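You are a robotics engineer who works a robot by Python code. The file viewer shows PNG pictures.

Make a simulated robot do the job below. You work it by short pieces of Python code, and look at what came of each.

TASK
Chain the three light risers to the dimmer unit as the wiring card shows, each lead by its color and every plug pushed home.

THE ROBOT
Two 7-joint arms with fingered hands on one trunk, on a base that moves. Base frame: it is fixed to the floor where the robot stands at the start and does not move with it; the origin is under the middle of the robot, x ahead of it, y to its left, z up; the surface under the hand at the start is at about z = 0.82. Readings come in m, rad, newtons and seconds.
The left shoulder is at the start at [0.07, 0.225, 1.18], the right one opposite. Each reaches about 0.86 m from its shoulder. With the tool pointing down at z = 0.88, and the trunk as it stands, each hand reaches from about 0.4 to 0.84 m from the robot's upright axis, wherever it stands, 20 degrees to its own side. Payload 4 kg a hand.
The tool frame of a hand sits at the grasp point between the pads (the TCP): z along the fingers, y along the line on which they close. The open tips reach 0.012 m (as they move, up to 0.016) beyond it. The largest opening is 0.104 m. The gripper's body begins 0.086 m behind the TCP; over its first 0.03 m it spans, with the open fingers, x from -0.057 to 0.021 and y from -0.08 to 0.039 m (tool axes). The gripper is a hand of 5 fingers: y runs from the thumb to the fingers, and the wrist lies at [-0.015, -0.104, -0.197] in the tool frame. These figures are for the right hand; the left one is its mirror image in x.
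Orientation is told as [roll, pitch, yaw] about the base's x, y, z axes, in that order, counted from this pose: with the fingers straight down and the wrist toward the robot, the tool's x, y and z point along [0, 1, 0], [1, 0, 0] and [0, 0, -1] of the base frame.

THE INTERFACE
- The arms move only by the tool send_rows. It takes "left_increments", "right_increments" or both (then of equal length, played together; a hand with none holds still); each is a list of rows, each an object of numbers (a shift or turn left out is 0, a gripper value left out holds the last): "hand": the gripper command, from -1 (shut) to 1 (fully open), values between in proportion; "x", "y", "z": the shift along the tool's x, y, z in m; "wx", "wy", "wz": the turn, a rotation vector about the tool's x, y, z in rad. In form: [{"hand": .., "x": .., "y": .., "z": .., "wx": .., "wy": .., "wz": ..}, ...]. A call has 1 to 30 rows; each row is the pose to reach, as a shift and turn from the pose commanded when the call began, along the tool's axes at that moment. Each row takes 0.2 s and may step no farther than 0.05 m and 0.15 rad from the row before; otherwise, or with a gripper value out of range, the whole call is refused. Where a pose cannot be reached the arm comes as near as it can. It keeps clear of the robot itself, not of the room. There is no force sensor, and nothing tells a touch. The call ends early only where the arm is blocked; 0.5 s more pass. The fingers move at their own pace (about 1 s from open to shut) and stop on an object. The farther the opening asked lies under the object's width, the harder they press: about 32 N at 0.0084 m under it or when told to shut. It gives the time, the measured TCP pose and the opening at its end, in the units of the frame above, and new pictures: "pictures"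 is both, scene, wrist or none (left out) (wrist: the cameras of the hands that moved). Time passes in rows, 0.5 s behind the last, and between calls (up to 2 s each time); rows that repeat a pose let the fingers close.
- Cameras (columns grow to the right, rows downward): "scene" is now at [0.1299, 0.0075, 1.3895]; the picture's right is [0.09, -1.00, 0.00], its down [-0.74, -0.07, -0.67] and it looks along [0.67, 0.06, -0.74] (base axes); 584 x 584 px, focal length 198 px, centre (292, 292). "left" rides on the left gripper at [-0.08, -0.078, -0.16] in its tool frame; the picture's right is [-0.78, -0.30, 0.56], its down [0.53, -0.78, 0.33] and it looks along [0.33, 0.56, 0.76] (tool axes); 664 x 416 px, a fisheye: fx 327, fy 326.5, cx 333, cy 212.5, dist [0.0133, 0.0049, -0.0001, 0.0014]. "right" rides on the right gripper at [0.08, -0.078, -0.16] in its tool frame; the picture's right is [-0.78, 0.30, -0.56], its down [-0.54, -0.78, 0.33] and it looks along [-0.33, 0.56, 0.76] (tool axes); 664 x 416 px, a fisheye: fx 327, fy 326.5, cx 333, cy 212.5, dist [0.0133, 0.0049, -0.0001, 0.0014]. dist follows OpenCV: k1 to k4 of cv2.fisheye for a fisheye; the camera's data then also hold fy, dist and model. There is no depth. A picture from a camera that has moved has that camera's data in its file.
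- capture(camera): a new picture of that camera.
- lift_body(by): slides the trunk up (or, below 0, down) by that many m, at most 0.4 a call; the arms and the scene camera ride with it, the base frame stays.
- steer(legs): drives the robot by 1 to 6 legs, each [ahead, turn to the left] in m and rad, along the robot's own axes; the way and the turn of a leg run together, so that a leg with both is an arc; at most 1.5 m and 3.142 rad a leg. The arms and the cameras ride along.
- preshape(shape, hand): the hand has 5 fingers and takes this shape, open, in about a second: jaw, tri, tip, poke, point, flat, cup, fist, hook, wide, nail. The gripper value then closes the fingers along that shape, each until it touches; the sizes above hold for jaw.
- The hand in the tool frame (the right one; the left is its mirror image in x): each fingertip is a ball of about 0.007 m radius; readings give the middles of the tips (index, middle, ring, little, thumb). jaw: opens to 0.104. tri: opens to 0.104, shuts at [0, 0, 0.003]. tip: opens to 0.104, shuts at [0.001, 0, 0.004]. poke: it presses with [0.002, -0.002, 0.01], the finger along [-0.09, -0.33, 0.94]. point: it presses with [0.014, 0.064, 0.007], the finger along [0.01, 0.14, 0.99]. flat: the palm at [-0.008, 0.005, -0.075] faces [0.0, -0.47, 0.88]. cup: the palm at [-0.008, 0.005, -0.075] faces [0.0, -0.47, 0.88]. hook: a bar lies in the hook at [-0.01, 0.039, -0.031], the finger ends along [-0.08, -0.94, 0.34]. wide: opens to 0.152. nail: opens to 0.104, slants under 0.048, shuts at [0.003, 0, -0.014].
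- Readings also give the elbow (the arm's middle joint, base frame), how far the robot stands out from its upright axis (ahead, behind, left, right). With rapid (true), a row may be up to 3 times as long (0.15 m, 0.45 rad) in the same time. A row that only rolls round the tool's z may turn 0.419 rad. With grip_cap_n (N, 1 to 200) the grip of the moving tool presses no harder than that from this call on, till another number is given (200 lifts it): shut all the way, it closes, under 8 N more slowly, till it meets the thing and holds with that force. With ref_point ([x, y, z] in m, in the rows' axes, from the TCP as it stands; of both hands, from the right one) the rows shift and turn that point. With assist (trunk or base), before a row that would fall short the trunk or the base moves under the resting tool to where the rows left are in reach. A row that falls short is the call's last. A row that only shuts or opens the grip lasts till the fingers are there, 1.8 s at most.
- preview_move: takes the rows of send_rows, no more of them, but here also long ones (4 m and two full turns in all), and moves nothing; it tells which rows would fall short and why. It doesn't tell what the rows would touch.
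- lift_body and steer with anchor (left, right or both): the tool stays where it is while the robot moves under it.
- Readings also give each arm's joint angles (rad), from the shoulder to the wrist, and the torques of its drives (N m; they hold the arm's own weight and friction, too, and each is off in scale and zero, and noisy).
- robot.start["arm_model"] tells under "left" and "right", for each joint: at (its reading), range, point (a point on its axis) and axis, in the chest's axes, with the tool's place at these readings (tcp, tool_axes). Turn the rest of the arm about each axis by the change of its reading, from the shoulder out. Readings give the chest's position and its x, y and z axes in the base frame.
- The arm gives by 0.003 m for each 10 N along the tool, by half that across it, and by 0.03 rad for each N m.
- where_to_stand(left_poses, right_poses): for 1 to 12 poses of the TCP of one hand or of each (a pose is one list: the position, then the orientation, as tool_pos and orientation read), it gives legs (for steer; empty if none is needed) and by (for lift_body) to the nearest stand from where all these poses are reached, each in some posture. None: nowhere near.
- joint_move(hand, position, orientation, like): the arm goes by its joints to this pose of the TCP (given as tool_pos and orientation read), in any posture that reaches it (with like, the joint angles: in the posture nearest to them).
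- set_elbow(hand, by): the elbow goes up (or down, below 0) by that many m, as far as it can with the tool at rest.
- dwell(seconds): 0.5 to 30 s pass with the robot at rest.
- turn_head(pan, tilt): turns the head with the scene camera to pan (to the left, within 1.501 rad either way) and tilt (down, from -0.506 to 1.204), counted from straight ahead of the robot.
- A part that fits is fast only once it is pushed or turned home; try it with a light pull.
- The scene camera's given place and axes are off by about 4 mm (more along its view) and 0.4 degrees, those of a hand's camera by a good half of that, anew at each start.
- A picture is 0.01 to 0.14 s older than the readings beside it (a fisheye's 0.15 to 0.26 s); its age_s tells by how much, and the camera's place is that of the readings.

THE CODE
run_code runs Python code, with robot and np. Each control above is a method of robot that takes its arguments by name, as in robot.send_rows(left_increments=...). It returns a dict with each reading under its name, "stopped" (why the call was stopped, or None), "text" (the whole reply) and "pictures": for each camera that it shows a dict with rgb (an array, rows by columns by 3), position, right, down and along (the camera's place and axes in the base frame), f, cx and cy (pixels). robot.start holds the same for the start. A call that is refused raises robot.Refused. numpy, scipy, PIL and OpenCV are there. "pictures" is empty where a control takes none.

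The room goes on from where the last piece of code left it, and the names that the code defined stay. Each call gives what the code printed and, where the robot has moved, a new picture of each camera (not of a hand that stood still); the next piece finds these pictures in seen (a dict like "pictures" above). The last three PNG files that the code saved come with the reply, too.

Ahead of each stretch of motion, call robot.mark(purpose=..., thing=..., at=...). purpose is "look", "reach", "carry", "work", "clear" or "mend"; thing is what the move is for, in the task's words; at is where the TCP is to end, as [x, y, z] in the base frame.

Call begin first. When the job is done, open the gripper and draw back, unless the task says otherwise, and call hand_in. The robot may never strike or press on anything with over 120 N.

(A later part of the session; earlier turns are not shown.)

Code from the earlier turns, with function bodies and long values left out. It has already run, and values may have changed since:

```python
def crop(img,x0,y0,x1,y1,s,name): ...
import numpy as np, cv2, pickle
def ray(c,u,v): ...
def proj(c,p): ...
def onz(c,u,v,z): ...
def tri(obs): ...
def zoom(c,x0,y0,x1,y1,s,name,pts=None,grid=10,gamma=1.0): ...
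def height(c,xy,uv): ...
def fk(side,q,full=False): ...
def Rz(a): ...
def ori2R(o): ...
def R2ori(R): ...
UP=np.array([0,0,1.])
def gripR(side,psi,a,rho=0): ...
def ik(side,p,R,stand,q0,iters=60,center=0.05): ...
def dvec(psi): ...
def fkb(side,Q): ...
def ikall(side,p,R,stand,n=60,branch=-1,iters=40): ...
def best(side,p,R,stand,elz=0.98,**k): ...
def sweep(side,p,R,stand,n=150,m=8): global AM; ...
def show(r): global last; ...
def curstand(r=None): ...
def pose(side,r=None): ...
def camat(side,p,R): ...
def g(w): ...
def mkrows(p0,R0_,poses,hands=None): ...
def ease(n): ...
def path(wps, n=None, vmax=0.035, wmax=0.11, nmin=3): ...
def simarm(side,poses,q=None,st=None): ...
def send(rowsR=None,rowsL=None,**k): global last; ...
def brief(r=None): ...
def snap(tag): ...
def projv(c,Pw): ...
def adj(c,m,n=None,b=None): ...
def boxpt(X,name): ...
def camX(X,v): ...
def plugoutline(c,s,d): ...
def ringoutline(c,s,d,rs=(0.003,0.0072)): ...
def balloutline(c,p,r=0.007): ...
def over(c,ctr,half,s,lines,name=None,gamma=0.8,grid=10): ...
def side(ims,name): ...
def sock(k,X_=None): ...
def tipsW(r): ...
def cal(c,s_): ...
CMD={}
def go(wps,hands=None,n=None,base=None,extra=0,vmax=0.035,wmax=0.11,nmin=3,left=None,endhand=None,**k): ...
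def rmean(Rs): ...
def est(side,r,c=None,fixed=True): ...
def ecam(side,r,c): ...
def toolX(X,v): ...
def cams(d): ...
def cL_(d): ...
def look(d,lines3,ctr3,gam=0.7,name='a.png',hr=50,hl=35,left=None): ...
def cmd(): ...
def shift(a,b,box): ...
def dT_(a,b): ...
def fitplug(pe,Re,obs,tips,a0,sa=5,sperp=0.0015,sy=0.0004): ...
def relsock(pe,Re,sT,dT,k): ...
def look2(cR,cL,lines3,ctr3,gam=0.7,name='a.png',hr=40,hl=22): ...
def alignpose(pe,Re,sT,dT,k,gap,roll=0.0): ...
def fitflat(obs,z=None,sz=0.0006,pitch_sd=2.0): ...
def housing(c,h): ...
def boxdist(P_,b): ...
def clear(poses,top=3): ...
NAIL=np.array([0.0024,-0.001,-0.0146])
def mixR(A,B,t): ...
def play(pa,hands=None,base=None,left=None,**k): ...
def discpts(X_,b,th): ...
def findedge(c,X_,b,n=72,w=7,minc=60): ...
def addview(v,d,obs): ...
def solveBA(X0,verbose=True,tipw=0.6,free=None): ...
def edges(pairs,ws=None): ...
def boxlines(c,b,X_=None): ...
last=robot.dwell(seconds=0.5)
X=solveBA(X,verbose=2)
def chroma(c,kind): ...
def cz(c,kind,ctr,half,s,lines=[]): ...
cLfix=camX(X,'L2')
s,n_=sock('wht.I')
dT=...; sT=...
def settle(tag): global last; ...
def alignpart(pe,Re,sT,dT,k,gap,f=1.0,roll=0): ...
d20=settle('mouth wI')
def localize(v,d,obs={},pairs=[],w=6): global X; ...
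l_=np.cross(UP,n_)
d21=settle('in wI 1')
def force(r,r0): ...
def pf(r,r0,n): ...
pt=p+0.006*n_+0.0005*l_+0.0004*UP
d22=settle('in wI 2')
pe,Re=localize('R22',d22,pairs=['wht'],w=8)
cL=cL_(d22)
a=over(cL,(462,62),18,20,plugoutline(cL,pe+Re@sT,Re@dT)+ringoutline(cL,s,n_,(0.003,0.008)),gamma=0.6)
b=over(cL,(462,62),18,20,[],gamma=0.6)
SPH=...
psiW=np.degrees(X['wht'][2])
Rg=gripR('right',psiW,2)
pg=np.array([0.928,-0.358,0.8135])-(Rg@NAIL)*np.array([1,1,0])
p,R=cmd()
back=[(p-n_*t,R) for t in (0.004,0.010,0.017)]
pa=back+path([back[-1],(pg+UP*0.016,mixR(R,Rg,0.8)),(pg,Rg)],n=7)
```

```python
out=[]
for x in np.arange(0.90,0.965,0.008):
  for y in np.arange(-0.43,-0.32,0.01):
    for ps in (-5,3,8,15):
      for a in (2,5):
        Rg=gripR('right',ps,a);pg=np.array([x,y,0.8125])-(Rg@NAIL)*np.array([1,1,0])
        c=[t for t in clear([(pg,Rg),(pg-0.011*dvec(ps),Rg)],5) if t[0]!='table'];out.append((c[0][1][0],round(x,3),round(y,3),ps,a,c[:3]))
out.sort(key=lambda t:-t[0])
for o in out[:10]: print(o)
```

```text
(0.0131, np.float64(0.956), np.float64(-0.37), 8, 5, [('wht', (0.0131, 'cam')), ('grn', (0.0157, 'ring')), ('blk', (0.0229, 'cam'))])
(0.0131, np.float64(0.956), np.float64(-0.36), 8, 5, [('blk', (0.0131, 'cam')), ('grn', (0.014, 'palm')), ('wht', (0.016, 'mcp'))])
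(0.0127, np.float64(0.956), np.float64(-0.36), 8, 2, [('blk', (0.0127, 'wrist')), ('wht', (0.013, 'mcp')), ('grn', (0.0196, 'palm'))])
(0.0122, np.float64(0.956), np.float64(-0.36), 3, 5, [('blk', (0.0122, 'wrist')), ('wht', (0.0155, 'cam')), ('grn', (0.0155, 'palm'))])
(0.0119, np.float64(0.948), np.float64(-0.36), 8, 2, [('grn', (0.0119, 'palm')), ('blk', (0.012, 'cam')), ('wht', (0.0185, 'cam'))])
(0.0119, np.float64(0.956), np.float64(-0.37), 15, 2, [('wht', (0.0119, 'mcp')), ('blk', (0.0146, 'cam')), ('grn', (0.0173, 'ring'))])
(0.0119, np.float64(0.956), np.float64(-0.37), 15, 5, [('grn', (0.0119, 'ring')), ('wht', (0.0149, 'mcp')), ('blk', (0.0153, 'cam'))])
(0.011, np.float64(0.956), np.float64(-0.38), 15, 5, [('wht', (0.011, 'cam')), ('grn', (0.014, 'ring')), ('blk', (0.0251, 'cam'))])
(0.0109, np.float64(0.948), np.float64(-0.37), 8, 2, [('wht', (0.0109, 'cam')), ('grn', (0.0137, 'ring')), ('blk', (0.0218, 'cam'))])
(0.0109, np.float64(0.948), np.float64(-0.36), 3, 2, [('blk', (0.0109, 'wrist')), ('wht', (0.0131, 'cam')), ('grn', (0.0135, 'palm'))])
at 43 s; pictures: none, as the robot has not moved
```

```python
psiD=25;AD=3
Rg=gripR('right',psiD,AD);pg=np.array([0.872,-0.185,0.8135])-(Rg@NAIL)*np.array([1,1,0])
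p,R=cmd()
back=[(p-n_*t,R) for t in (0.004,0.011,0.02)]
pa=back+path([back[-1],(np.array([0.94,-0.275,0.868]),mixR(R,Rg,0.3)),(pg+np.array([0.008,-0.008,0.025]),mixR(R,Rg,0.93)),(pg,Rg)],n=13)
print(clear(pa[1:],4),clear(pa[-1:],4))
```

```text
[('blk', (0.0107, 'cam')), ('table', (0.0123, 'rng')), ('wht', (0.0158, 'mcp')), ('grn', (0.0189, 'palm'))] [('table', (0.0123, 'rng')), ('blk', (0.0269, 'cam')), ('grn', (0.0643, 'palm')), ('dim', (0.0939, 'wrist'))]
at 43 s; pictures: none, as the robot has not moved
```

```python
bestp=None
for y1 in (-0.27,-0.285):
 for t1 in (0.1,0.3,0.45):
  for w2 in [(0.885,-0.205,0.855),(0.875,-0.2,0.845),(0.89,-0.215,0.865)]:
   for t2 in (0.7,0.85,0.95):
    pa=path([back[-1],(np.array([0.938,y1,0.868]),mixR(R,Rg,t1)),(np.array(w2),mixR(R,Rg,t2)),(pg,Rg)],n=13)
    c=[t for t in clear(pa,5) if t[0]!='table'][0]
    if bestp is None or c[1][0]>bestp[0]: bestp=(c[1][0],c,y1,t1,w2,t2,pa)
print(bestp[:6]);pa=back+bestp[6]
assert bestp[0]>0.014
robot.mark(purpose='mend',thing='blue plug: lay it down to grip it farther back',at=[float(x) for x in pg])
r=play(pa)
d23=settle('laid b2');brief()
pe,Re=est('right',d23['r'],d23['right']);cR=cams(d23)[0];cL=cL_(d23)
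tw=[pe+Re@np.array(last['right_fingertips'][i]) for i in (0,4)]
look2(cR,cL,lambda c:[],(tw[0]+tw[1])/2,hr=60,hl=36,gam=0.55)
```

```text
(0.0175, ('blk', (0.0175, 'cam')), -0.27, 0.3, (0.885, -0.205, 0.855), 0.95)
rows 16 err mm [ 1.9 -0.8  2.2] mrad [ 0.7 -1.5 -1.5]
t 47.0 stop None p [0.8728, -0.1874, 0.8157] o [0.054, 0.0, -1.136] w 0.0074
  q [0.745, 0.702, -1.304, 1.332, 0.429, -1.464, 2.225] tau [12.04, 5.61, 4.19, 2.39, -0.31, -0.31, -0.03] el [0.6172, -0.3127, 1.1477] chest [0.2706, 0.0341, 1.3393]
  tips [0.0043, 0.0081, -0.0142] [0.0028, -0.0129, -0.0151]
t 47.6 stop None p [0.8727, -0.1874, 0.8156] o [0.054, 0.002, -1.136] w 0.0074
  q [0.744, 0.702, -1.302, 1.332, 0.429, -1.464, 2.224] tau [12.52, 6.14, 4.01, 2.49, -0.19, -0.4, -0.07] el [0.6172, -0.3127, 1.1477] chest [0.2706, 0.034, 1.3392]
  tips [0.0043, 0.0081, -0.0142] [0.0035, -0.0134, -0.015]
at 48 s; pictures: scene, right, a.png
```

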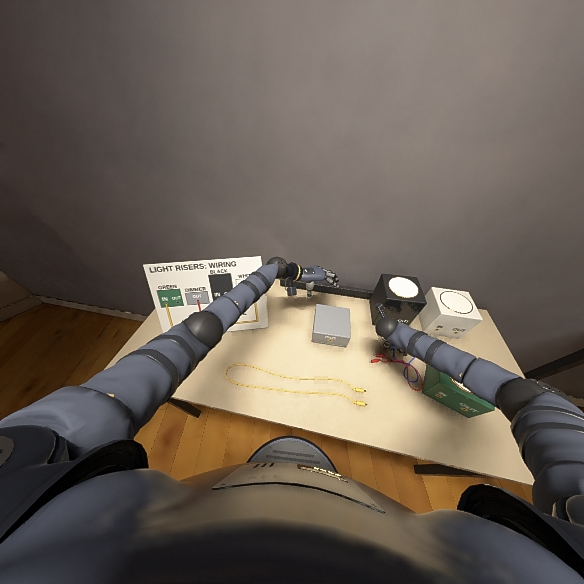

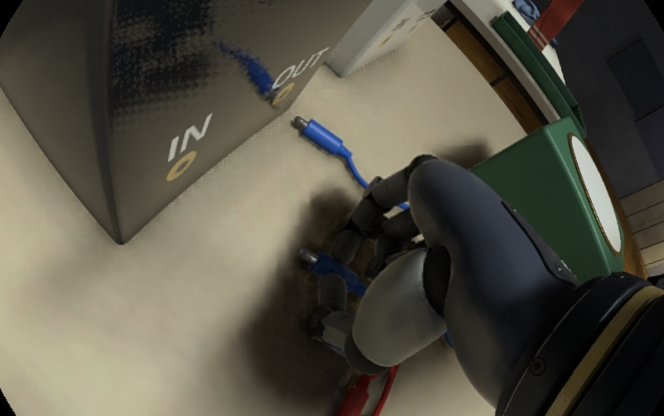

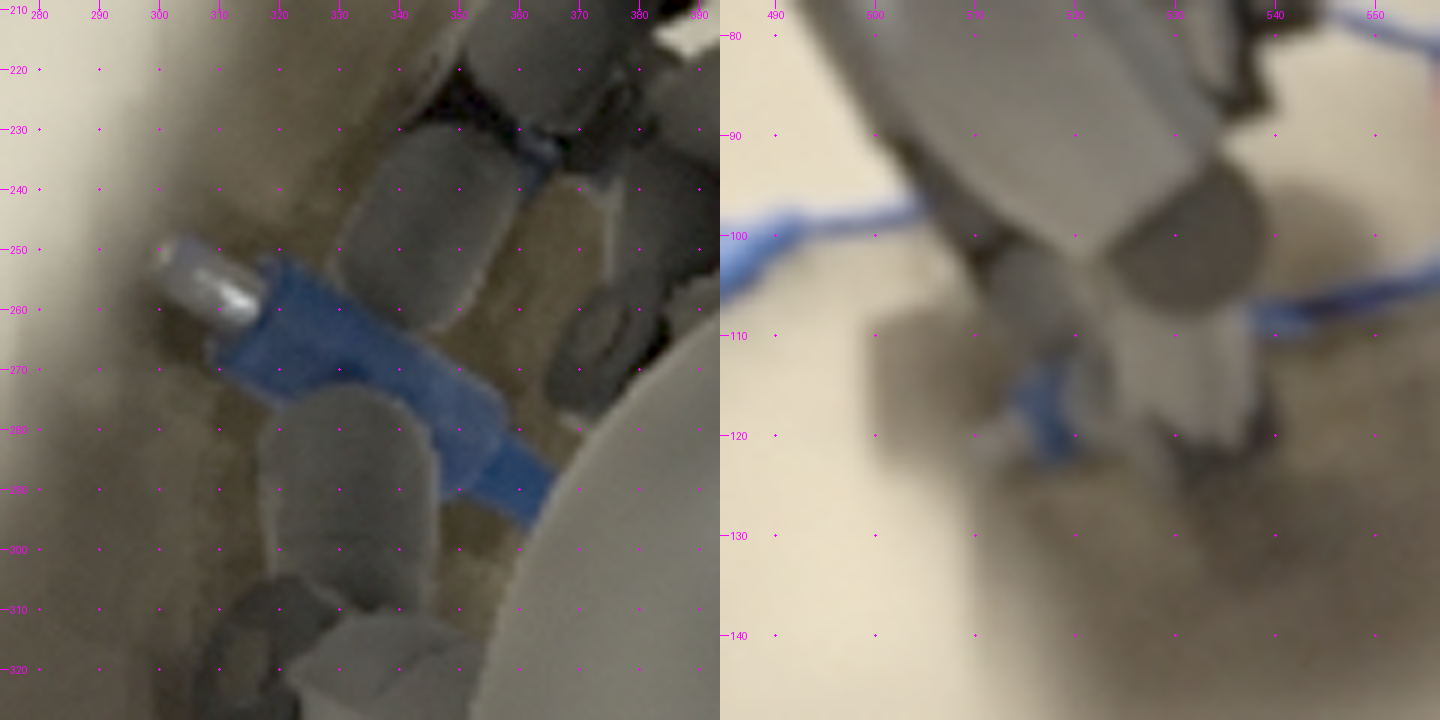

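```python
sT,dT=fitplug(pe,Re,[(cR,'tip',(300,251),0.6),(cR,'front',(313.8,260.5),0.6),(cR,'rear',(352.5,284.5),0.8),(cLfix,'front',(516,119.5),1.0)],last['right_fingertips'],3,sa=2,sperp=0.003)
shW=pe+Re@sT;dW=Re@dT;psiD=np.degrees(np.arctan2(dW[1],dW[0]));print(shW,psiD,pe,CMD['p'])
Rg=gripR('right',psiD,AD);NAIL=np.array([0.0035,-0.002,-0.0147])
pg=shW-0.0215*dvec(psiD)-Rg@NAIL;pg[2]=0.8125;print(pg)
p,R=cmd()
robot.mark(purpose='mend',thing='blue plug: grip it farther back',at=[float(x) for x in pg])
r=play([(p,R),(p,R),((p+pg)/2+UP*0.001,mixR(R,Rg,0.5)),(pg,Rg)],hands=[g(0.021)]*4)
d24=settle('regrip open');brief()
pe,Re=est('right',d24['r'],d24['right']);cR=cams(d24)[0];cL=cL_(d24);print(pe)
tw=[pe+Re@np.array(last['right_fingertips'][i]) for i in (0,4)]
look2(cR,cL,lambda c:plugoutline(c,shW,dW),(tw[0]+tw[1])/2,hr=60,hl=36,gam=0.55)
```

```text
shoulder [ 0.0156 -0.002  -0.0103] pitch,yaw [5.6064 4.3917] sd [0.42 0.44 0.9 ] [1.7 1.3] res [ 0.8  0.7  0.6 -0.5 -1.3 -0.9 -0.7  0.5 -0.8  1.   1.3] grip behind 0.012 off [-0.0003 -0.0003  0.0031]
[ 0.885  -0.1797  0.8267] 20.496401124879824 [ 0.8723 -0.1878  0.8156] [ 0.8709 -0.1866  0.8135]
[ 0.863  -0.19    0.8125]
rows 4 err mm [ 1.4 -2.1  2.3] mrad [ 2.4 -0.8  2.1]
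t 49.3 stop None p [0.8644, -0.1921, 0.8148] o [0.054, 0.002, -1.211] w 0.0211
  q [0.73, 0.696, -1.285, 1.332, 0.44, -1.506, 2.278] tau [13.04, 6.23, 4.72, 2.89, -0.52, -0.58, 0.01] el [0.6191, -0.3129, 1.1434] chest [0.2706, 0.0339, 1.3392]
  tips [0.0032, 0.0177, -0.0142] [0.0032, -0.0181, -0.0144]
t 49.8 stop None p [0.8641, -0.1918, 0.8148] o [0.054, 0.002, -1.21] w 0.0211
  q [0.73, 0.696, -1.285, 1.332, 0.44, -1.508, 2.276] tau [13.57, 5.81, 4.45, 2.39, -0.53, -0.49, -0.05] el [0.6191, -0.3129, 1.1434] chest [0.2707, 0.0339, 1.3392]
  tips [0.0032, 0.0177, -0.0142] [0.0032, -0.0181, -0.0144]
[ 0.8641 -0.1912  0.8145]
at 50 s; pictures: scene, right, a.png
```

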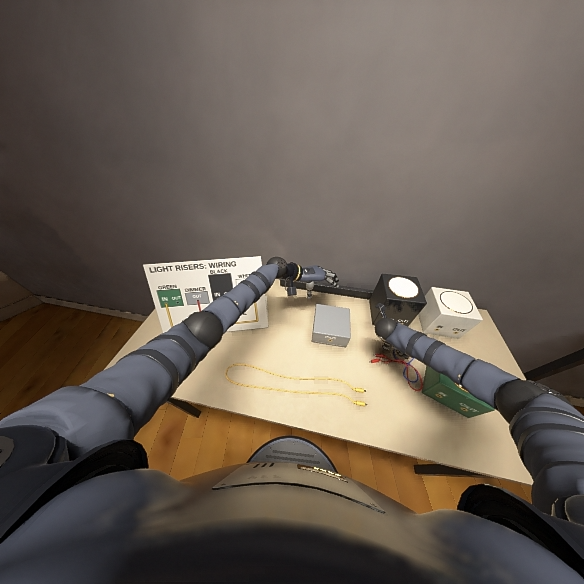

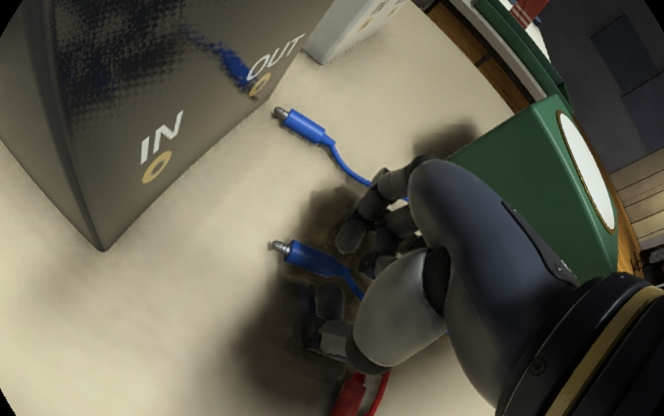

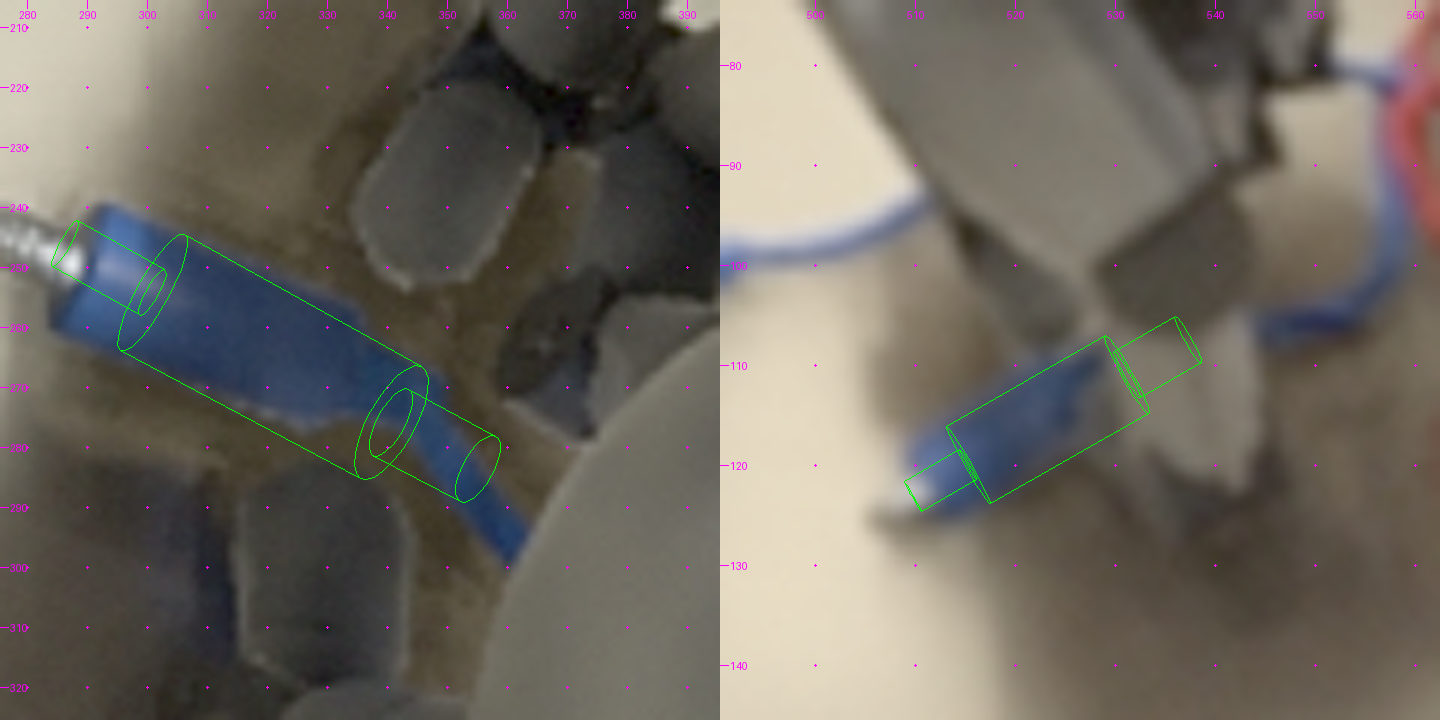

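```python
zp=0.8283
shW,psiD,dW=fitflat([(cR,'front',(288.3,250),0.5),(cR,'rear',(331,267),0.8),(cR,'tail',(346.5,272.5),2),(cLfix,'front',(511,122),0.8)],sz=0.001)
Rg=gripR('right',psiD-1.5,AD)
pg=shW-0.0210*dvec(psiD)-Rg@NAIL;pg[2]=0.8123;print(pg,pe)
r=play([((pe+pg)/2+UP*0.0008,mixR(Re,Rg,0.5)),(pg,Rg),(pg,Rg)]+[(pg,Rg)]*4,hands=[None,None,None,-1,-1,-1,-1],base=(pe,Re),grip_cap_n=7.5)
d25=settle('regrip shut');brief()
pe,Re=est('right',d25['r'],d25['right']);cR=cams(d25)[0];cL=cL_(d25);print(pe)
tw=[pe+Re@np.array(last['right_fingertips'][i]) for i in (0,4)]
look2(cR,cL,lambda c:plugoutline(c,shW,dW),(tw[0]+tw[1])/2+0.005*dW,hr=60,hl=36,gam=0.55)
```

```text
shoulder [ 0.8913 -0.1748  0.8283] yaw,pitch [28.8072 -0.7367] res [ 0.4  0.1 -0.3 -0.2 -0.3  0.1 -0.4  0.5  0.2 -0.4]
[ 0.8714 -0.188   0.8123] [ 0.8641 -0.1912  0.8145]
rows 7 err mm [-0.4  0.9  0. ] mrad [-3.7 -1.5 -0.8]
t 51.9 stop None p [0.871, -0.1871, 0.8123] o [0.052, -0.004, -1.095] w 0.0093
  q [0.735, 0.705, -1.307, 1.335, 0.407, -1.443, 2.204] tau [12.45, 5.51, 4.38, 2.34, -0.41, -0.4, -0.01] el [0.6192, -0.3172, 1.1458] chest [0.2706, 0.0339, 1.3392]
  tips [0.0039, 0.0093, -0.0149] [0.0031, -0.0135, -0.0163]
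t 52.4 stop None p [0.8709, -0.1871, 0.8124] o [0.053, -0.004, -1.098] w 0.0087
  q [0.735, 0.705, -1.307, 1.337, 0.407, -1.445, 2.204] tau [13.07, 6.38, 4.46, 2.64, -0.43, -0.3, -0.02] el [0.6192, -0.3172, 1.1458] chest [0.2706, 0.0339, 1.3392]
  tips [0.0039, 0.0093, -0.0149] [0.0031, -0.0135, -0.0163]
[ 0.8712 -0.1871  0.8124]
at 52 s; pictures: scene, right, a.png
```

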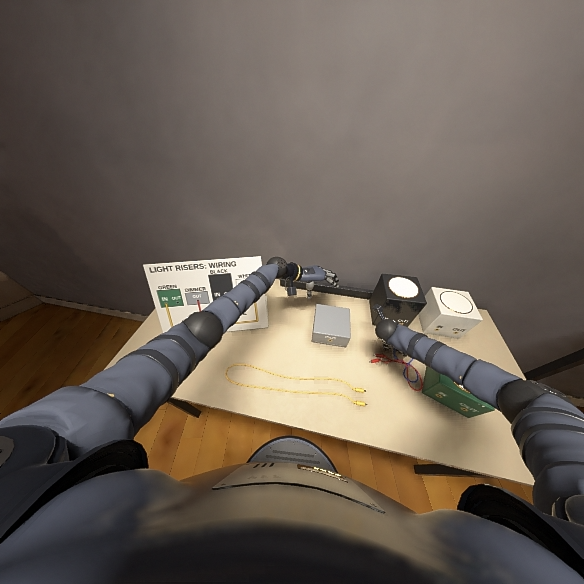

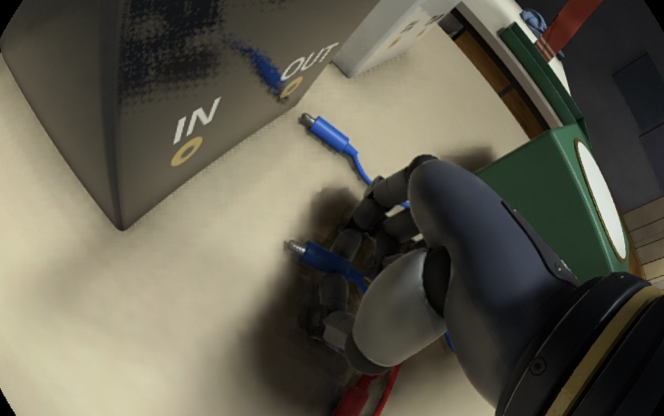

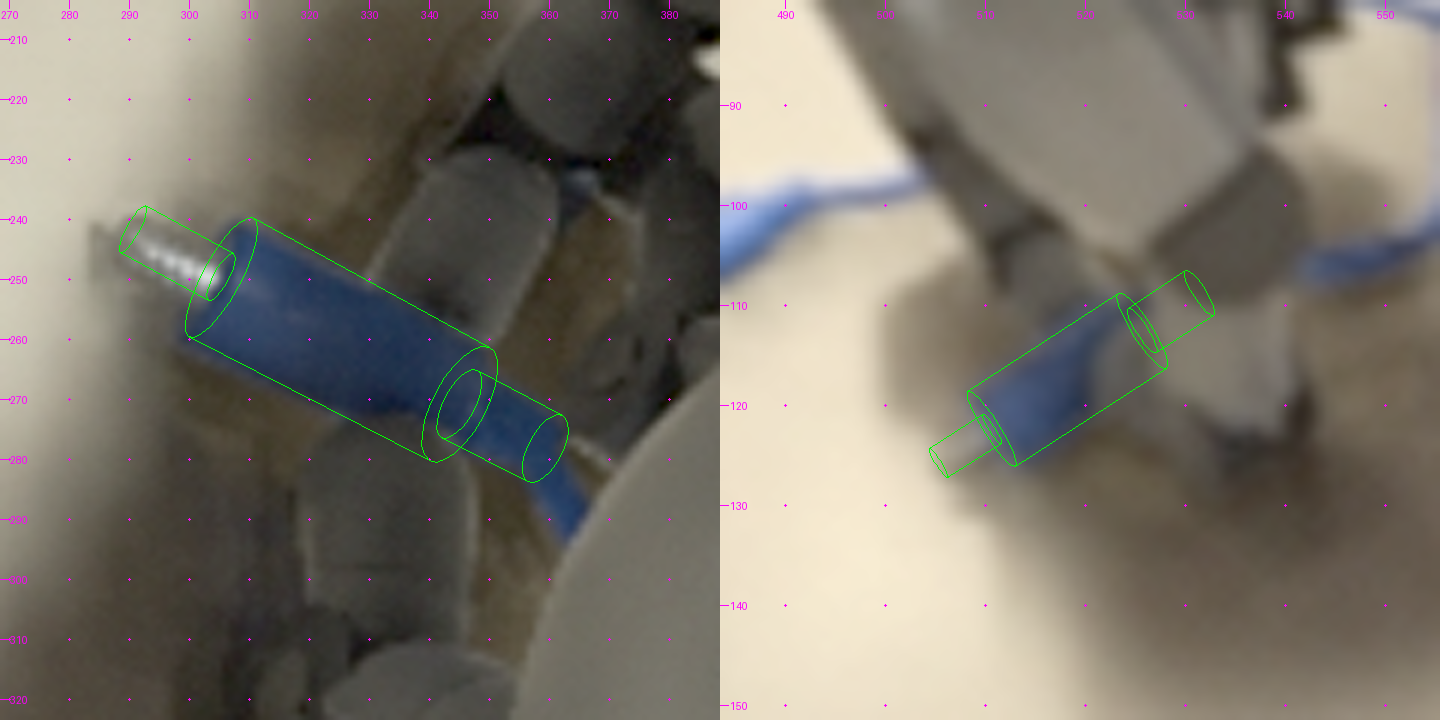

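```python
p,R=cmd();p2=p+UP*0.002
r=play([(p,R),(p2,R),(p2,R)]+[(p2,R)]*3,hands=[g(0.015)]*3+[-1]*3,grip_cap_n=7.5)
p3=p2+UP*0.007
r=play([(p2,R),(p2+UP*0.003,R),(p3,R),(p3,R)],grip_cap_n=18)
d26=settle('firm test');brief()
pe,Re=est('right',d26['r'],d26['right']);cR=cams(d26)[0];cL=cL_(d26);print(pe)
tw=[pe+Re@np.array(last['right_fingertips'][i]) for i in (0,4)]
look2(cR,cL,lambda c:[],(tw[0]+tw[1])/2+0.005*dW,hr=50,hl=30,gam=0.55)
```

```text
rows 6 err mm [-0.3  0.7 -1.4] mrad [-2.4 -1.9 -0.8]
t 55.0 stop None p [0.8711, -0.1873, 0.8129] o [0.053, -0.003, -1.095] w 0.0078
  q [0.735, 0.707, -1.306, 1.342, 0.408, -1.449, 2.203] tau [13.36, 6.33, 4.59, 2.48, -0.55, -0.51, -0.03] el [0.6192, -0.3172, 1.1458] chest [0.2707, 0.0339, 1.3392]
  tips [0.0042, 0.0099, -0.0139] [0.0026, -0.0116, -0.0164]
rows 4 err mm [ 0.3 -1.4  0.4] mrad [-2.4 -1.9 -0.8]
t 56.1 stop None p [0.8717, -0.1894, 0.8217] o [0.053, -0.003, -1.095] w 0.0069
  q [0.74, 0.721, -1.299, 1.367, 0.414, -1.464, 2.197] tau [13.78, 6.6, 4.78, 2.83, -0.55, -0.52, 0.0] el [0.6159, -0.322, 1.1487] chest [0.2717, 0.0344, 1.3376]
  tips [0.0042, 0.0099, -0.0139] [0.0031, -0.0108, -0.0162]
t 56.6 stop None p [0.8717, -0.1896, 0.8217] o [0.052, -0.005, -1.098] w 0.0069
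  q [0.74, 0.721, -1.299, 1.367, 0.414, -1.464, 2.197] tau [13.47, 5.88, 4.61, 2.35, -0.57, -0.48, 0.01] el [0.6159, -0.322, 1.1487] chest [0.2717, 0.0344, 1.3376]
  tips [0.0042, 0.0099, -0.0139] [0.0031, -0.0108, -0.0162]
[ 0.8715 -0.1885  0.8211]
at 57 s; pictures: scene, right, a.png
```

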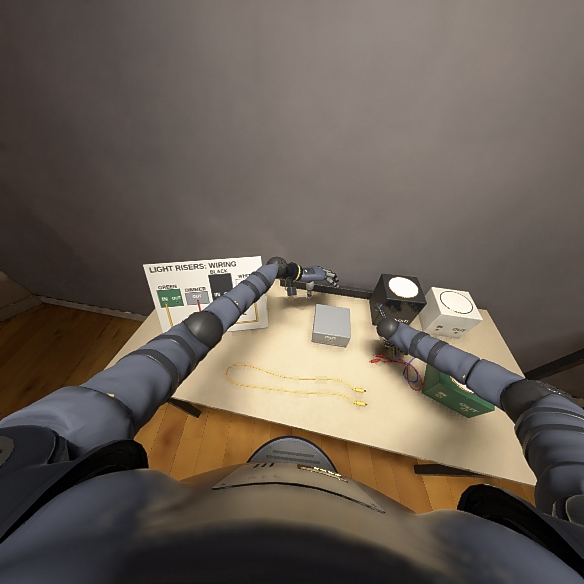

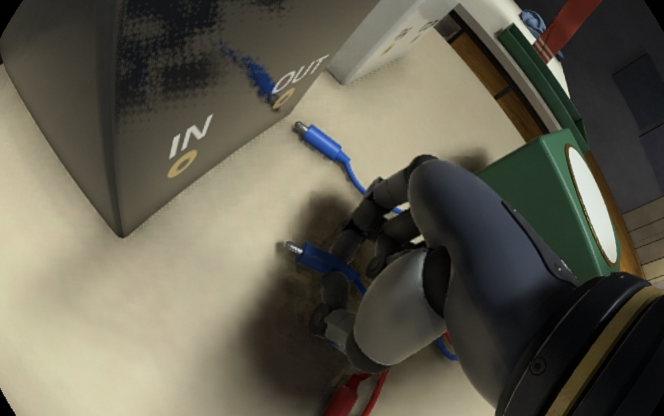

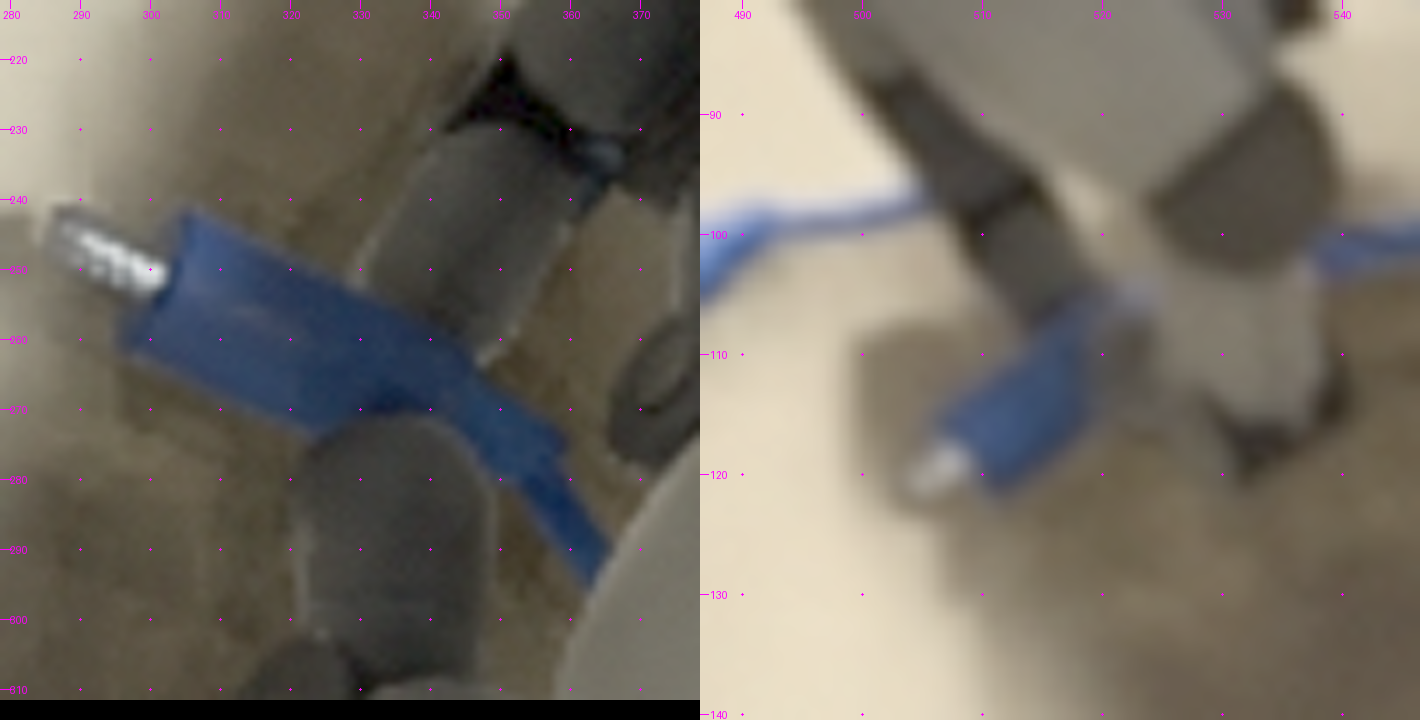

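```python
sT,dT=fitplug(pe,Re,[(cR,'tip',(285,243.5),0.7),(cR,'front',(300.3,251.3),0.5),(cR,'rear',(343,271),1.0),(cR,'tail',(355.5,277),1.5),(cLfix,'tip',(504.5,121.3),0.6),(cLfix,'front',(509,118.3),0.7)],last['right_fingertips'],3,sa=5,sperp=0.003)
look2(cR,cL,lambda c:plugoutline(c,pe+Re@sT,Re@dT),(tw[0]+tw[1])/2+0.005*dW,hr=50,hl=30,gam=0.55)
pa_,Ra_=alignpose(pe,Re,sT,dT,'wht.I',0.020,20)
def searchpath(start,goal,cands,n):
    bestp=None
    for wps in cands:
        pa=path([start]+wps+[goal],n=n);c=[t for t in clear(pa,5) if t[0]!='table'][0]
        L=sum(np.linalg.norm(pa[i+1][0]-pa[i][0]) for i in range(len(pa)-1));sc=min(c[1][0],0.02)-0.05*L
        if bestp is None or sc>bestp[0]: bestp=(sc,c,wps,pa)
    print(bestp[1],[w[0] for w in bestp[2]]);return bestp[3]
cands=[[(np.array([x0,y0,z0]),mixR(Re,Ra_,t0)),(np.array([0.936,y1,z1]),mixR(Re,Ra_,t1))] for (x0,y0,z0) in [(0.878,-0.2,0.842),(0.885,-0.21,0.855)] for t0 in (0.05,0.2,0.4) for y1 in (-0.265,-0.28) for z1 in (0.86,0.872) for t1 in (0.6,0.85)]
pa=searchpath((pe,Re),(pa_,Ra_),cands,14)
print(clear([alignpose(pe,Re,sT,dT,'wht.I',-0.009,20)]))
```

```text
shoulder [ 0.0253 -0.0024 -0.0119] pitch,yaw [ 5.3493 -4.1639] sd [0.35 0.48 0.84] [1.8 1.1] res [ 1.2  0.8  1.1 -0.2 -1.4 -1.   0.5 -0.2 -2.   2.4 -0.8  1.  -0.8  0.4
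  0.5] grip behind 0.0219 off [-0.0001 -0.0003  0.0011]
('blk', (0.0192, 'cam')) [array([ 0.885, -0.21 ,  0.855]), array([ 0.936, -0.265,  0.872])]
[('wht', (0.009, 'mcp')), ('table', (0.0361, 'rng')), ('grn', (0.0495, 'palm'))]
at 57 s; pictures: a.png
```

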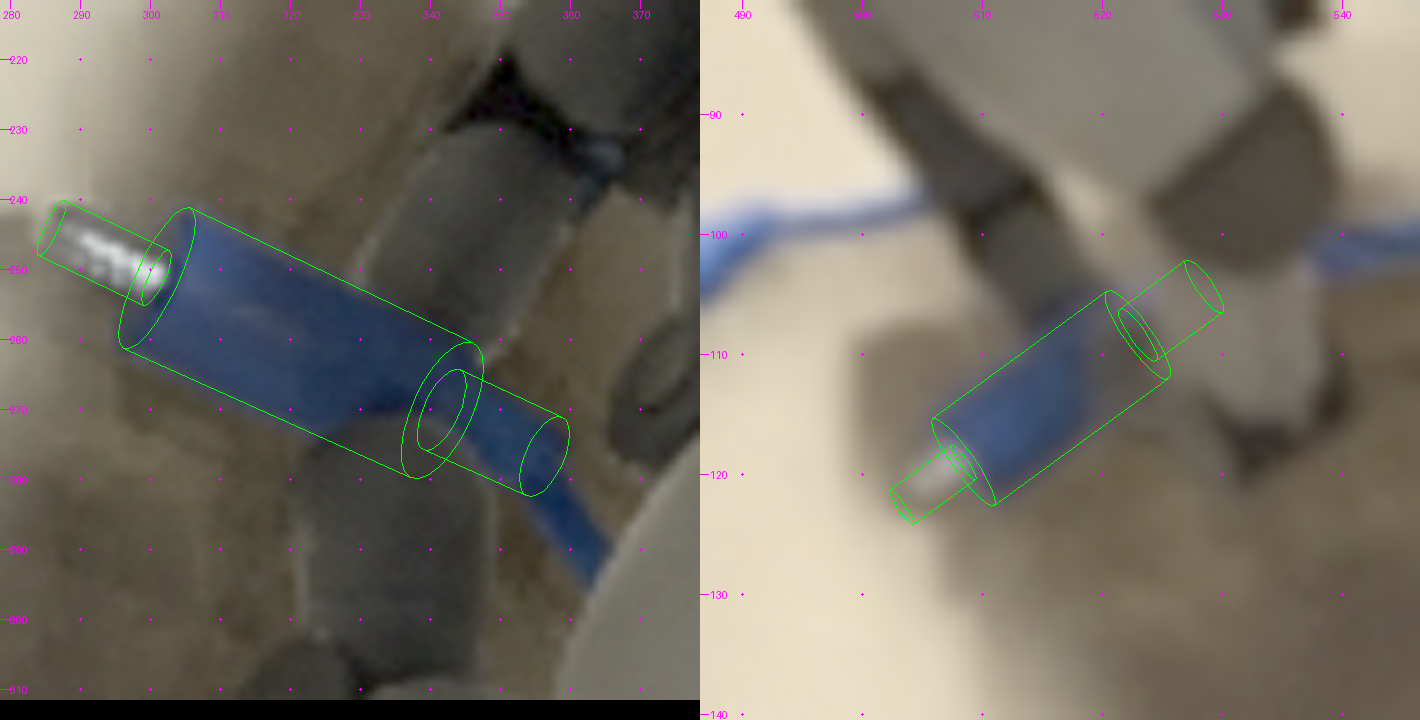

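```python
pa_,Ra_=alignpose(pe,Re,sT,dT,'wht.I',0.022,20)
pa=path([(pe,Re),(np.array([0.885,-0.21,0.855]),mixR(Re,Ra_,0.2)),(np.array([0.934,-0.265,0.872]),mixR(Re,Ra_,0.7)),(pa_,Ra_)],n=14);print(clear(pa,4))
robot.mark(purpose='carry',thing='blue plug to white IN',at=[float(x) for x in pa_])
r=play(pa,base=(pe,Re))
d27=settle('pre wI 2');brief()
pe,Re=localize('R27',d27,pairs=['wht'],w=10);cR=camX(X,'R27');cL=cL_(d27)
s,n_=sock('wht.I');relsock(pe,Re,sT,dT,'wht.I')
look2(cR,cL,lambda c:plugoutline(c,pe+Re@sT,Re@dT)+ringoutline(c,s,n_,(0.003,0.008)),s-0.035*n_,hr=50,hl=22,gam=0.6)
side([cz(cL,'lum',(470,61),14,24),over(cR,(322,260),44,8,[],gamma=0.5,grid=5)],'b.png')
```

```text
[('blk', (0.0174, 'cam')), ('grn', (0.0188, 'palm')), ('wht', (0.023, 'mcp')), ('table', (0.0274, 'rng'))]
rows 14 err mm [-0.   1.8 -1.2] mrad [ 1.5  4.6 -4.3]
t 60.0 stop None p [0.93, -0.3408, 0.8463] o [0.063, 0.34, -1.512] w 0.0072
  q [0.792, 0.862, -1.045, 0.915, 0.913, -1.22, 1.888] tau [13.44, 10.32, 4.16, 1.62, -0.31, -0.06, -0.04] el [0.6158, -0.3596, 1.1862] chest [0.2726, 0.034, 1.3357]
  tips [0.0033, 0.009, -0.0138] [0.0031, -0.0108, -0.0162]
t 60.6 stop None p [0.9296, -0.3432, 0.8457] o [0.063, 0.338, -1.511] w 0.0073
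  q [0.791, 0.862, -1.045, 0.916, 0.913, -1.22, 1.888] tau [13.91, 10.0, 4.25, 1.61, -0.35, -0.17, -0.02] el [0.6174, -0.3596, 1.1859] chest [0.2725, 0.0338, 1.3357]
  tips [0.0033, 0.009, -0.0138] [0.0031, -0.0108, -0.0162]
nR27 [-0.0003  0.001  -0.0003  0.0001  0.0001  0.    ] +- [0.1 0.2 0.5 0.9 0.9 0.9]
R27wht {'rms': (0.24, 16.0)}
cost 1.3635917133428237 22
tip rel socket: along -22.5 left 1.2 up -1.7 mm; yaw -0.1 pitch -0.2 deg
at 61 s; pictures: scene, right, a.png, b.png
```

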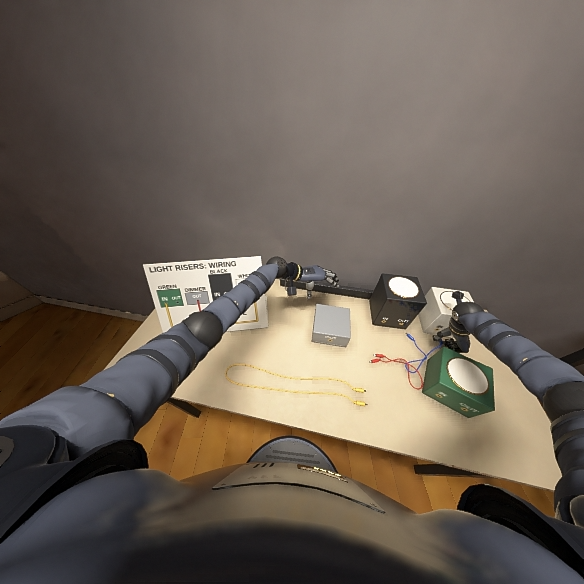

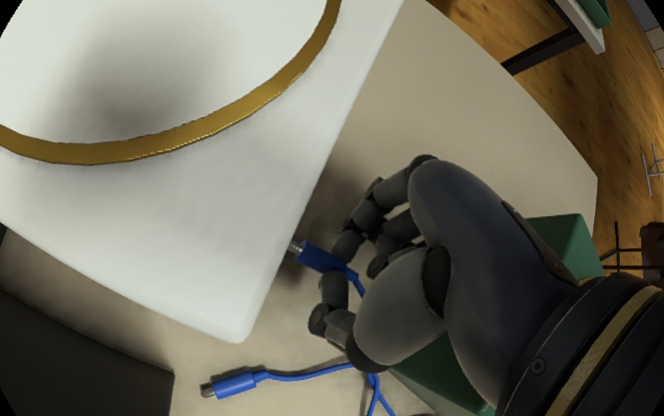

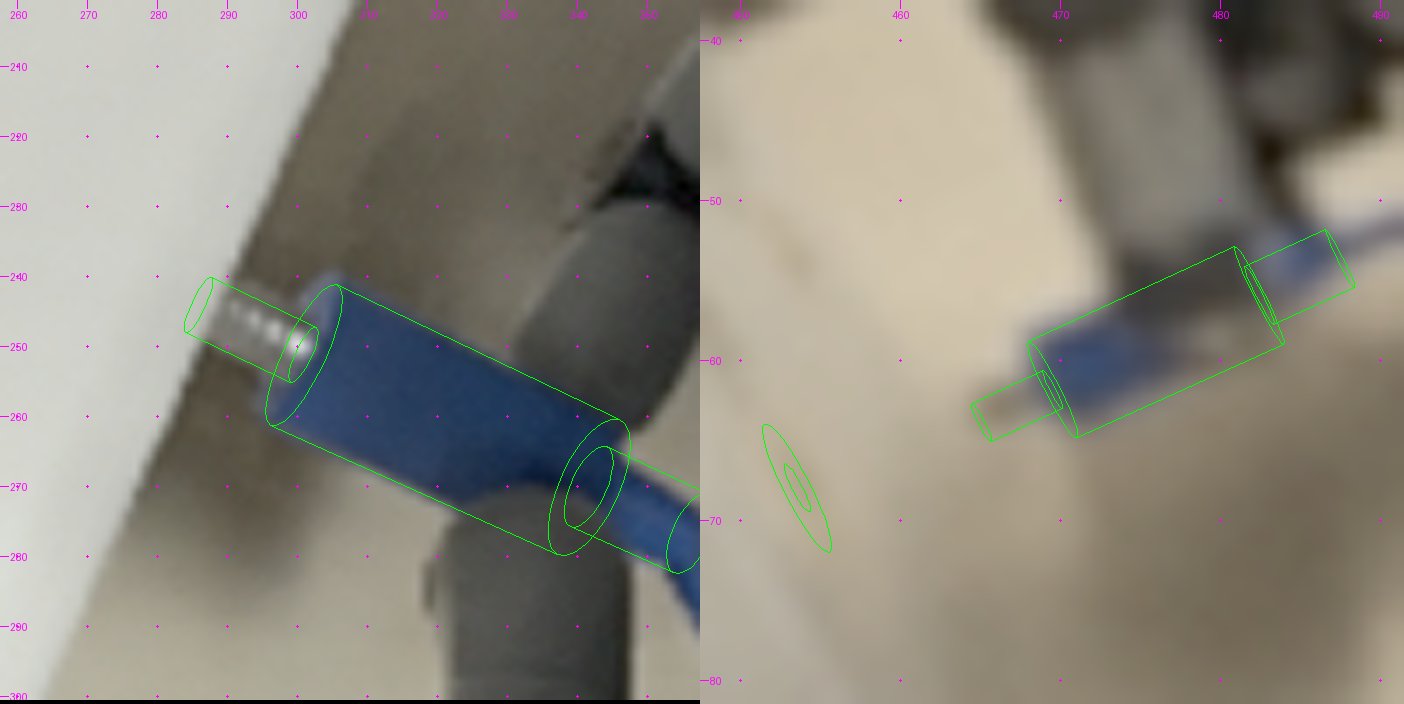

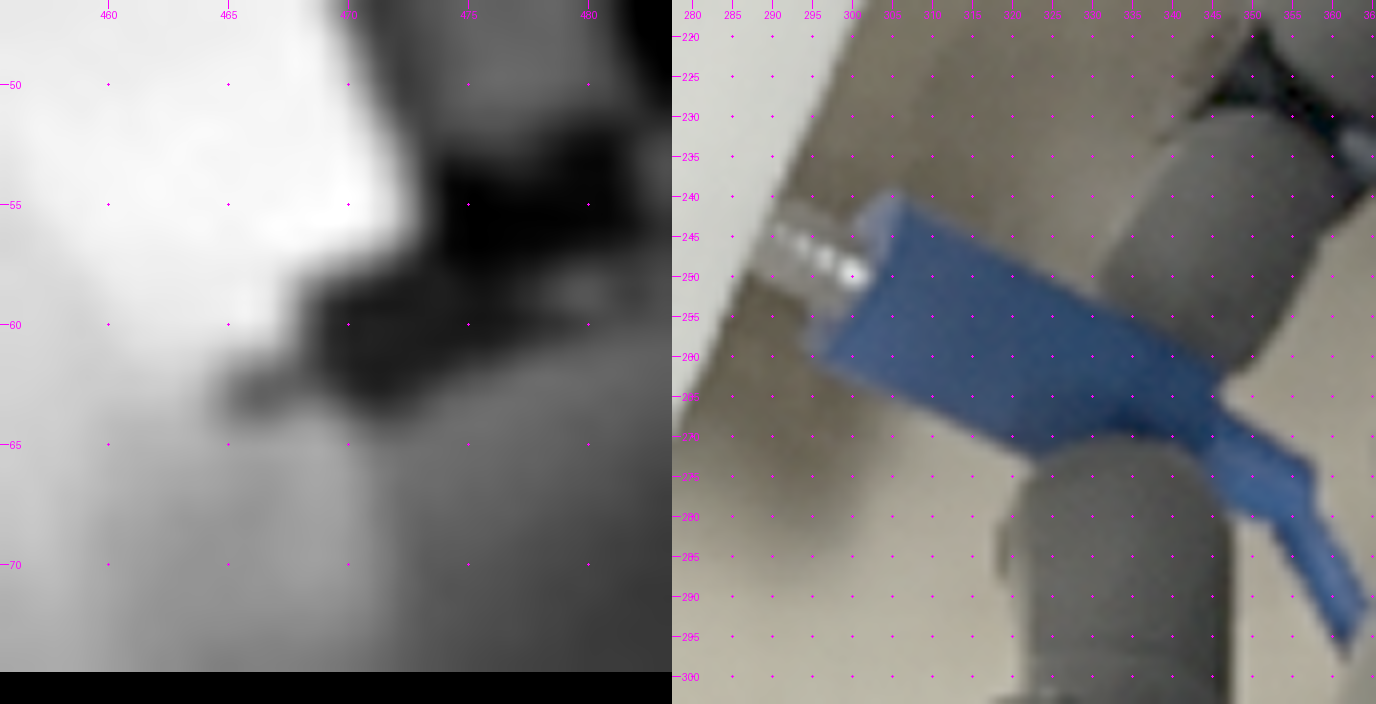

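```python
dl=np.array([-0.3,0.45])
sT,dT=fitplug(pe,Re,[(cR,'tip',(284.5,242.5),1.0),(cR,'front',(300.2,249.7),0.5),(cR,'rear',(341.5,270),0.8),(cR,'tail',(355,277),1.5),(cLfix,'tip',dl+(464.6,63.7),0.4),(cLfix,'front',dl+(468.8,61.4),0.5),(cLfix,'tail',dl+(487,53),0.7)],last['right_fingertips'],4,sa=5,sy=0.0006,sperp=0.002)
relsock(pe,Re,sT,dT,'wht.I')
pa_,Ra_=alignpose(pe,Re,sT,dT,'wht.I',0.002);print(clear([(pa_+0.011*n_,Ra_)]))
r=go([(pa_,Ra_)],base=(pe,Re),n=4)
d28=settle('mouth wI 2');brief()
pe,Re=localize('R28',d28,pairs=['wht'],w=10);cR=camX(X,'R28');cL=cL_(d28);relsock(pe,Re,sT,dT,'wht.I')
def lookL(cL,ctr,name='a.png',h=18):
    L=plugoutline(cL,pe+Re@sT,Re@dT)+ringoutline(cL,s,n_,(0.003,0.008))
    side([over(cL,ctr,h,int(360/h),L,gamma=0.6),over(cL,ctr,h,int(360/h),[],gamma=0.6,grid=5)],name)
lookL(cL,(462,62))
```

```text
shoulder [ 0.0263 -0.0022 -0.0125] pitch,yaw [ 6.1578 -2.7078] sd [0.24 0.32 0.45] [1.3 1. ] res [ 0.4 -0.2 -0.5  0.1 -0.7 -0.4  0.5 -0.2  0.6 -0.9  0.8 -0.3  0.  -0.2
 -0.4  0.   0.4] grip behind 0.0233 off [-0.     -0.0002  0.    ]
tip rel socket: along -21.6 left 0.6 up -1.3 mm; yaw -1.2 pitch -1.5 deg
[('wht', (0.0102, 'mcp')), ('table', (0.0342, 'rng')), ('grn', (0.0467, 'palm'))]
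rows 4 err mm [ 0.8 -0.6  0.7] mrad [-0.8 -2.3 -5.6]
t 61.7 stop None p [0.9499, -0.3405, 0.8471] o [0.093, 0.34, -1.484] w 0.0073
  q [0.826, 0.813, -1.038, 0.819, 0.901, -1.18, 1.834] tau [14.86, 8.89, 4.11, 1.49, -0.41, 0.02, -0.05] el [0.6273, -0.3439, 1.1827] chest [0.2725, 0.0337, 1.3357]
  tips [0.0033, 0.009, -0.0138] [0.0031, -0.0108, -0.0162]
t 62.2 stop None p [0.95, -0.3402, 0.8471] o [0.093, 0.34, -1.484] w 0.0073
  q [0.826, 0.813, -1.038, 0.82, 0.899, -1.18, 1.836] tau [14.13, 9.63, 3.89, 1.81, -0.34, -0.07, -0.02] el [0.6273, -0.3439, 1.1827] chest [0.2725, 0.0337, 1.3357]
  tips [0.0033, 0.009, -0.0138] [0.0031, -0.0108, -0.0162]
nR28 [-0.0007  0.0004 -0.0007  0.0001  0.0001 -0.    ] +- [0.2 0.2 0.4 0.9 0.9 0.9]
R28wht {'rms': (0.36, 29.0)}
cost 1.7151470108845392 35
tip rel socket: along -2.1 left -0.2 up 0.4 mm; yaw -0.3 pitch 0.1 deg
at 62 s; pictures: scene, right, a.png
```

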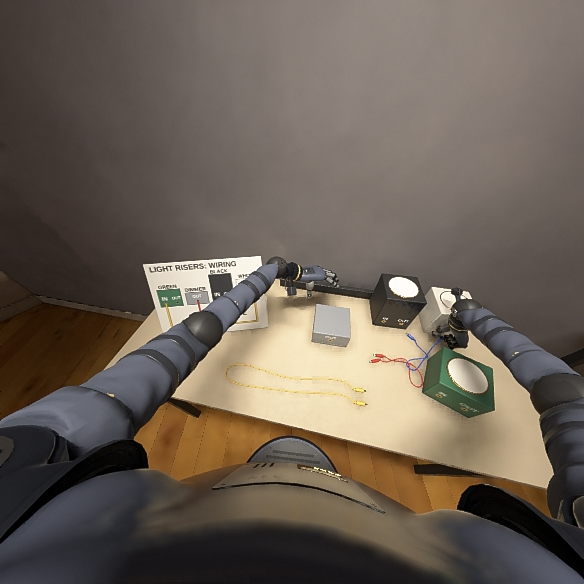

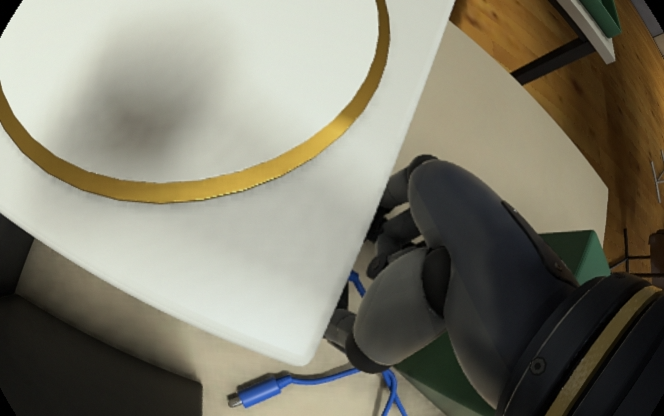

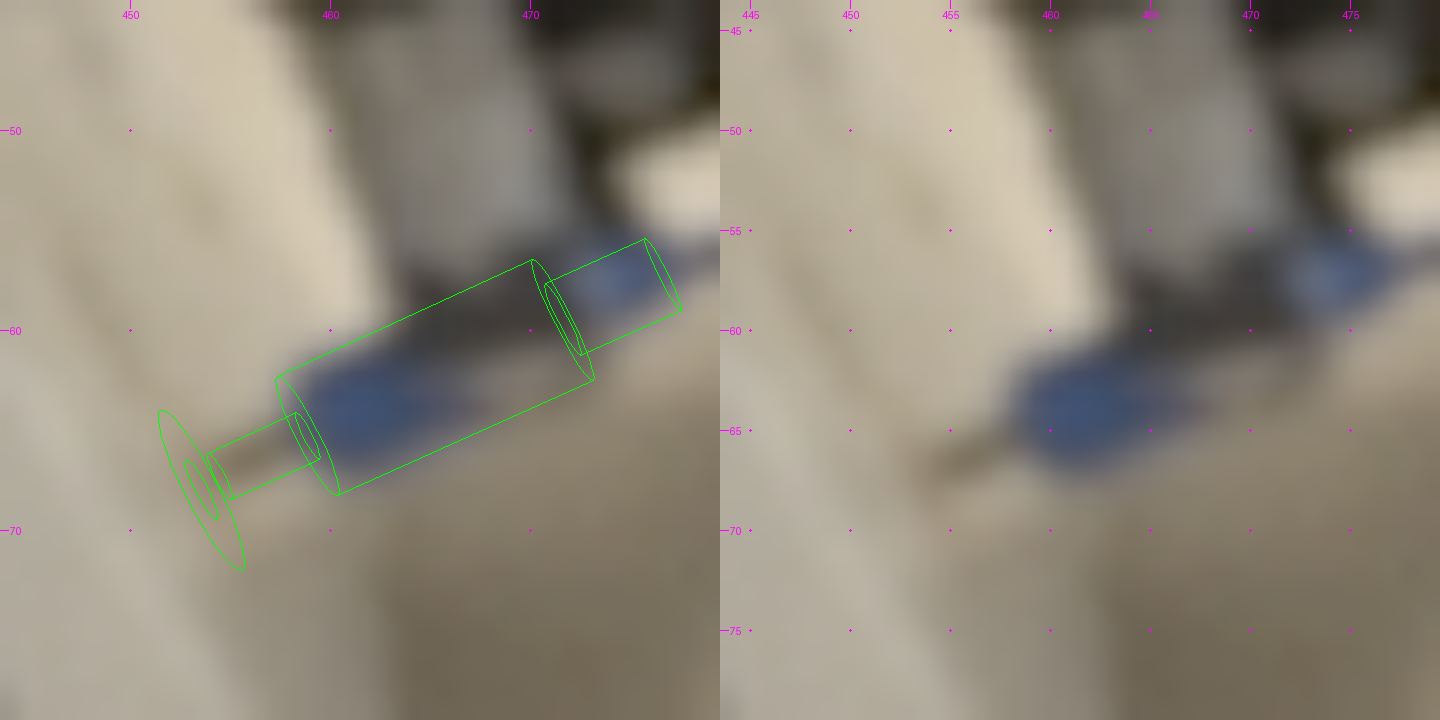

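```python
l_=np.cross(UP,n_)
p,R=cmd();pt=p+0.009*n_+0.0003*l_-0.0004*UP
robot.mark(purpose='work',thing='push blue plug home in white IN',at=[float(x) for x in pt+0.003*n_])
r=play([(p+(pt-p)*t,R) for t in (0.25,0.5,0.75,1.0)]);pf(last,d28['r'],n_)
d29=settle('in wI b1');pf(d29['r'],d28['r'],n_)
pe,Re=localize('R29',d29,pairs=['wht'],w=10);cR=camX(X,'R29');cL=cL_(d29);relsock(pe,Re,sT,dT,'wht.I')
lookL(cL,(462,62))
```

```text
rows 4 err mm [-2.7 -2.  -0.4] mrad [-2.9 -0.6 -4.9]
t 63.3 stop None p [0.9553, -0.3403, 0.8456] o [0.091, 0.338, -1.484] w 0.0073
  q [0.846, 0.78, -1.038, 0.756, 0.895, -1.171, 1.806] tau [17.29, 8.27, 4.46, 2.59, -0.49, 1.04, 0.16] el [0.6342, -0.3343, 1.1813] chest [0.2706, 0.0327, 1.3382]
  tips [0.0033, 0.009, -0.0138] [0.0019, -0.0107, -0.0161]
hand pushes: along 5.6 left -0.2 up -0.1 N [-0.8  0.9  1.   0.   0.3  0.3 -0.6]
hand pushes: along 5.4 left 0.1 up -0.1 N [-0.6  0.2  1.2 -0.2  0.1  0.1 -0.4]
nR29 [-0.0005  0.0005 -0.0001  0.0001  0.0001 -0.    ] +- [0.2 0.1 0.3 0.9 0.9 0.9]
R29wht {'rms': (0.27, 32.0)}
cost 0.8773129144777292 38
tip rel socket: along 3.8 left -0.8 up -1.0 mm; yaw -0.3 pitch 0.1 deg
at 64 s; pictures: scene, right, a.png
```

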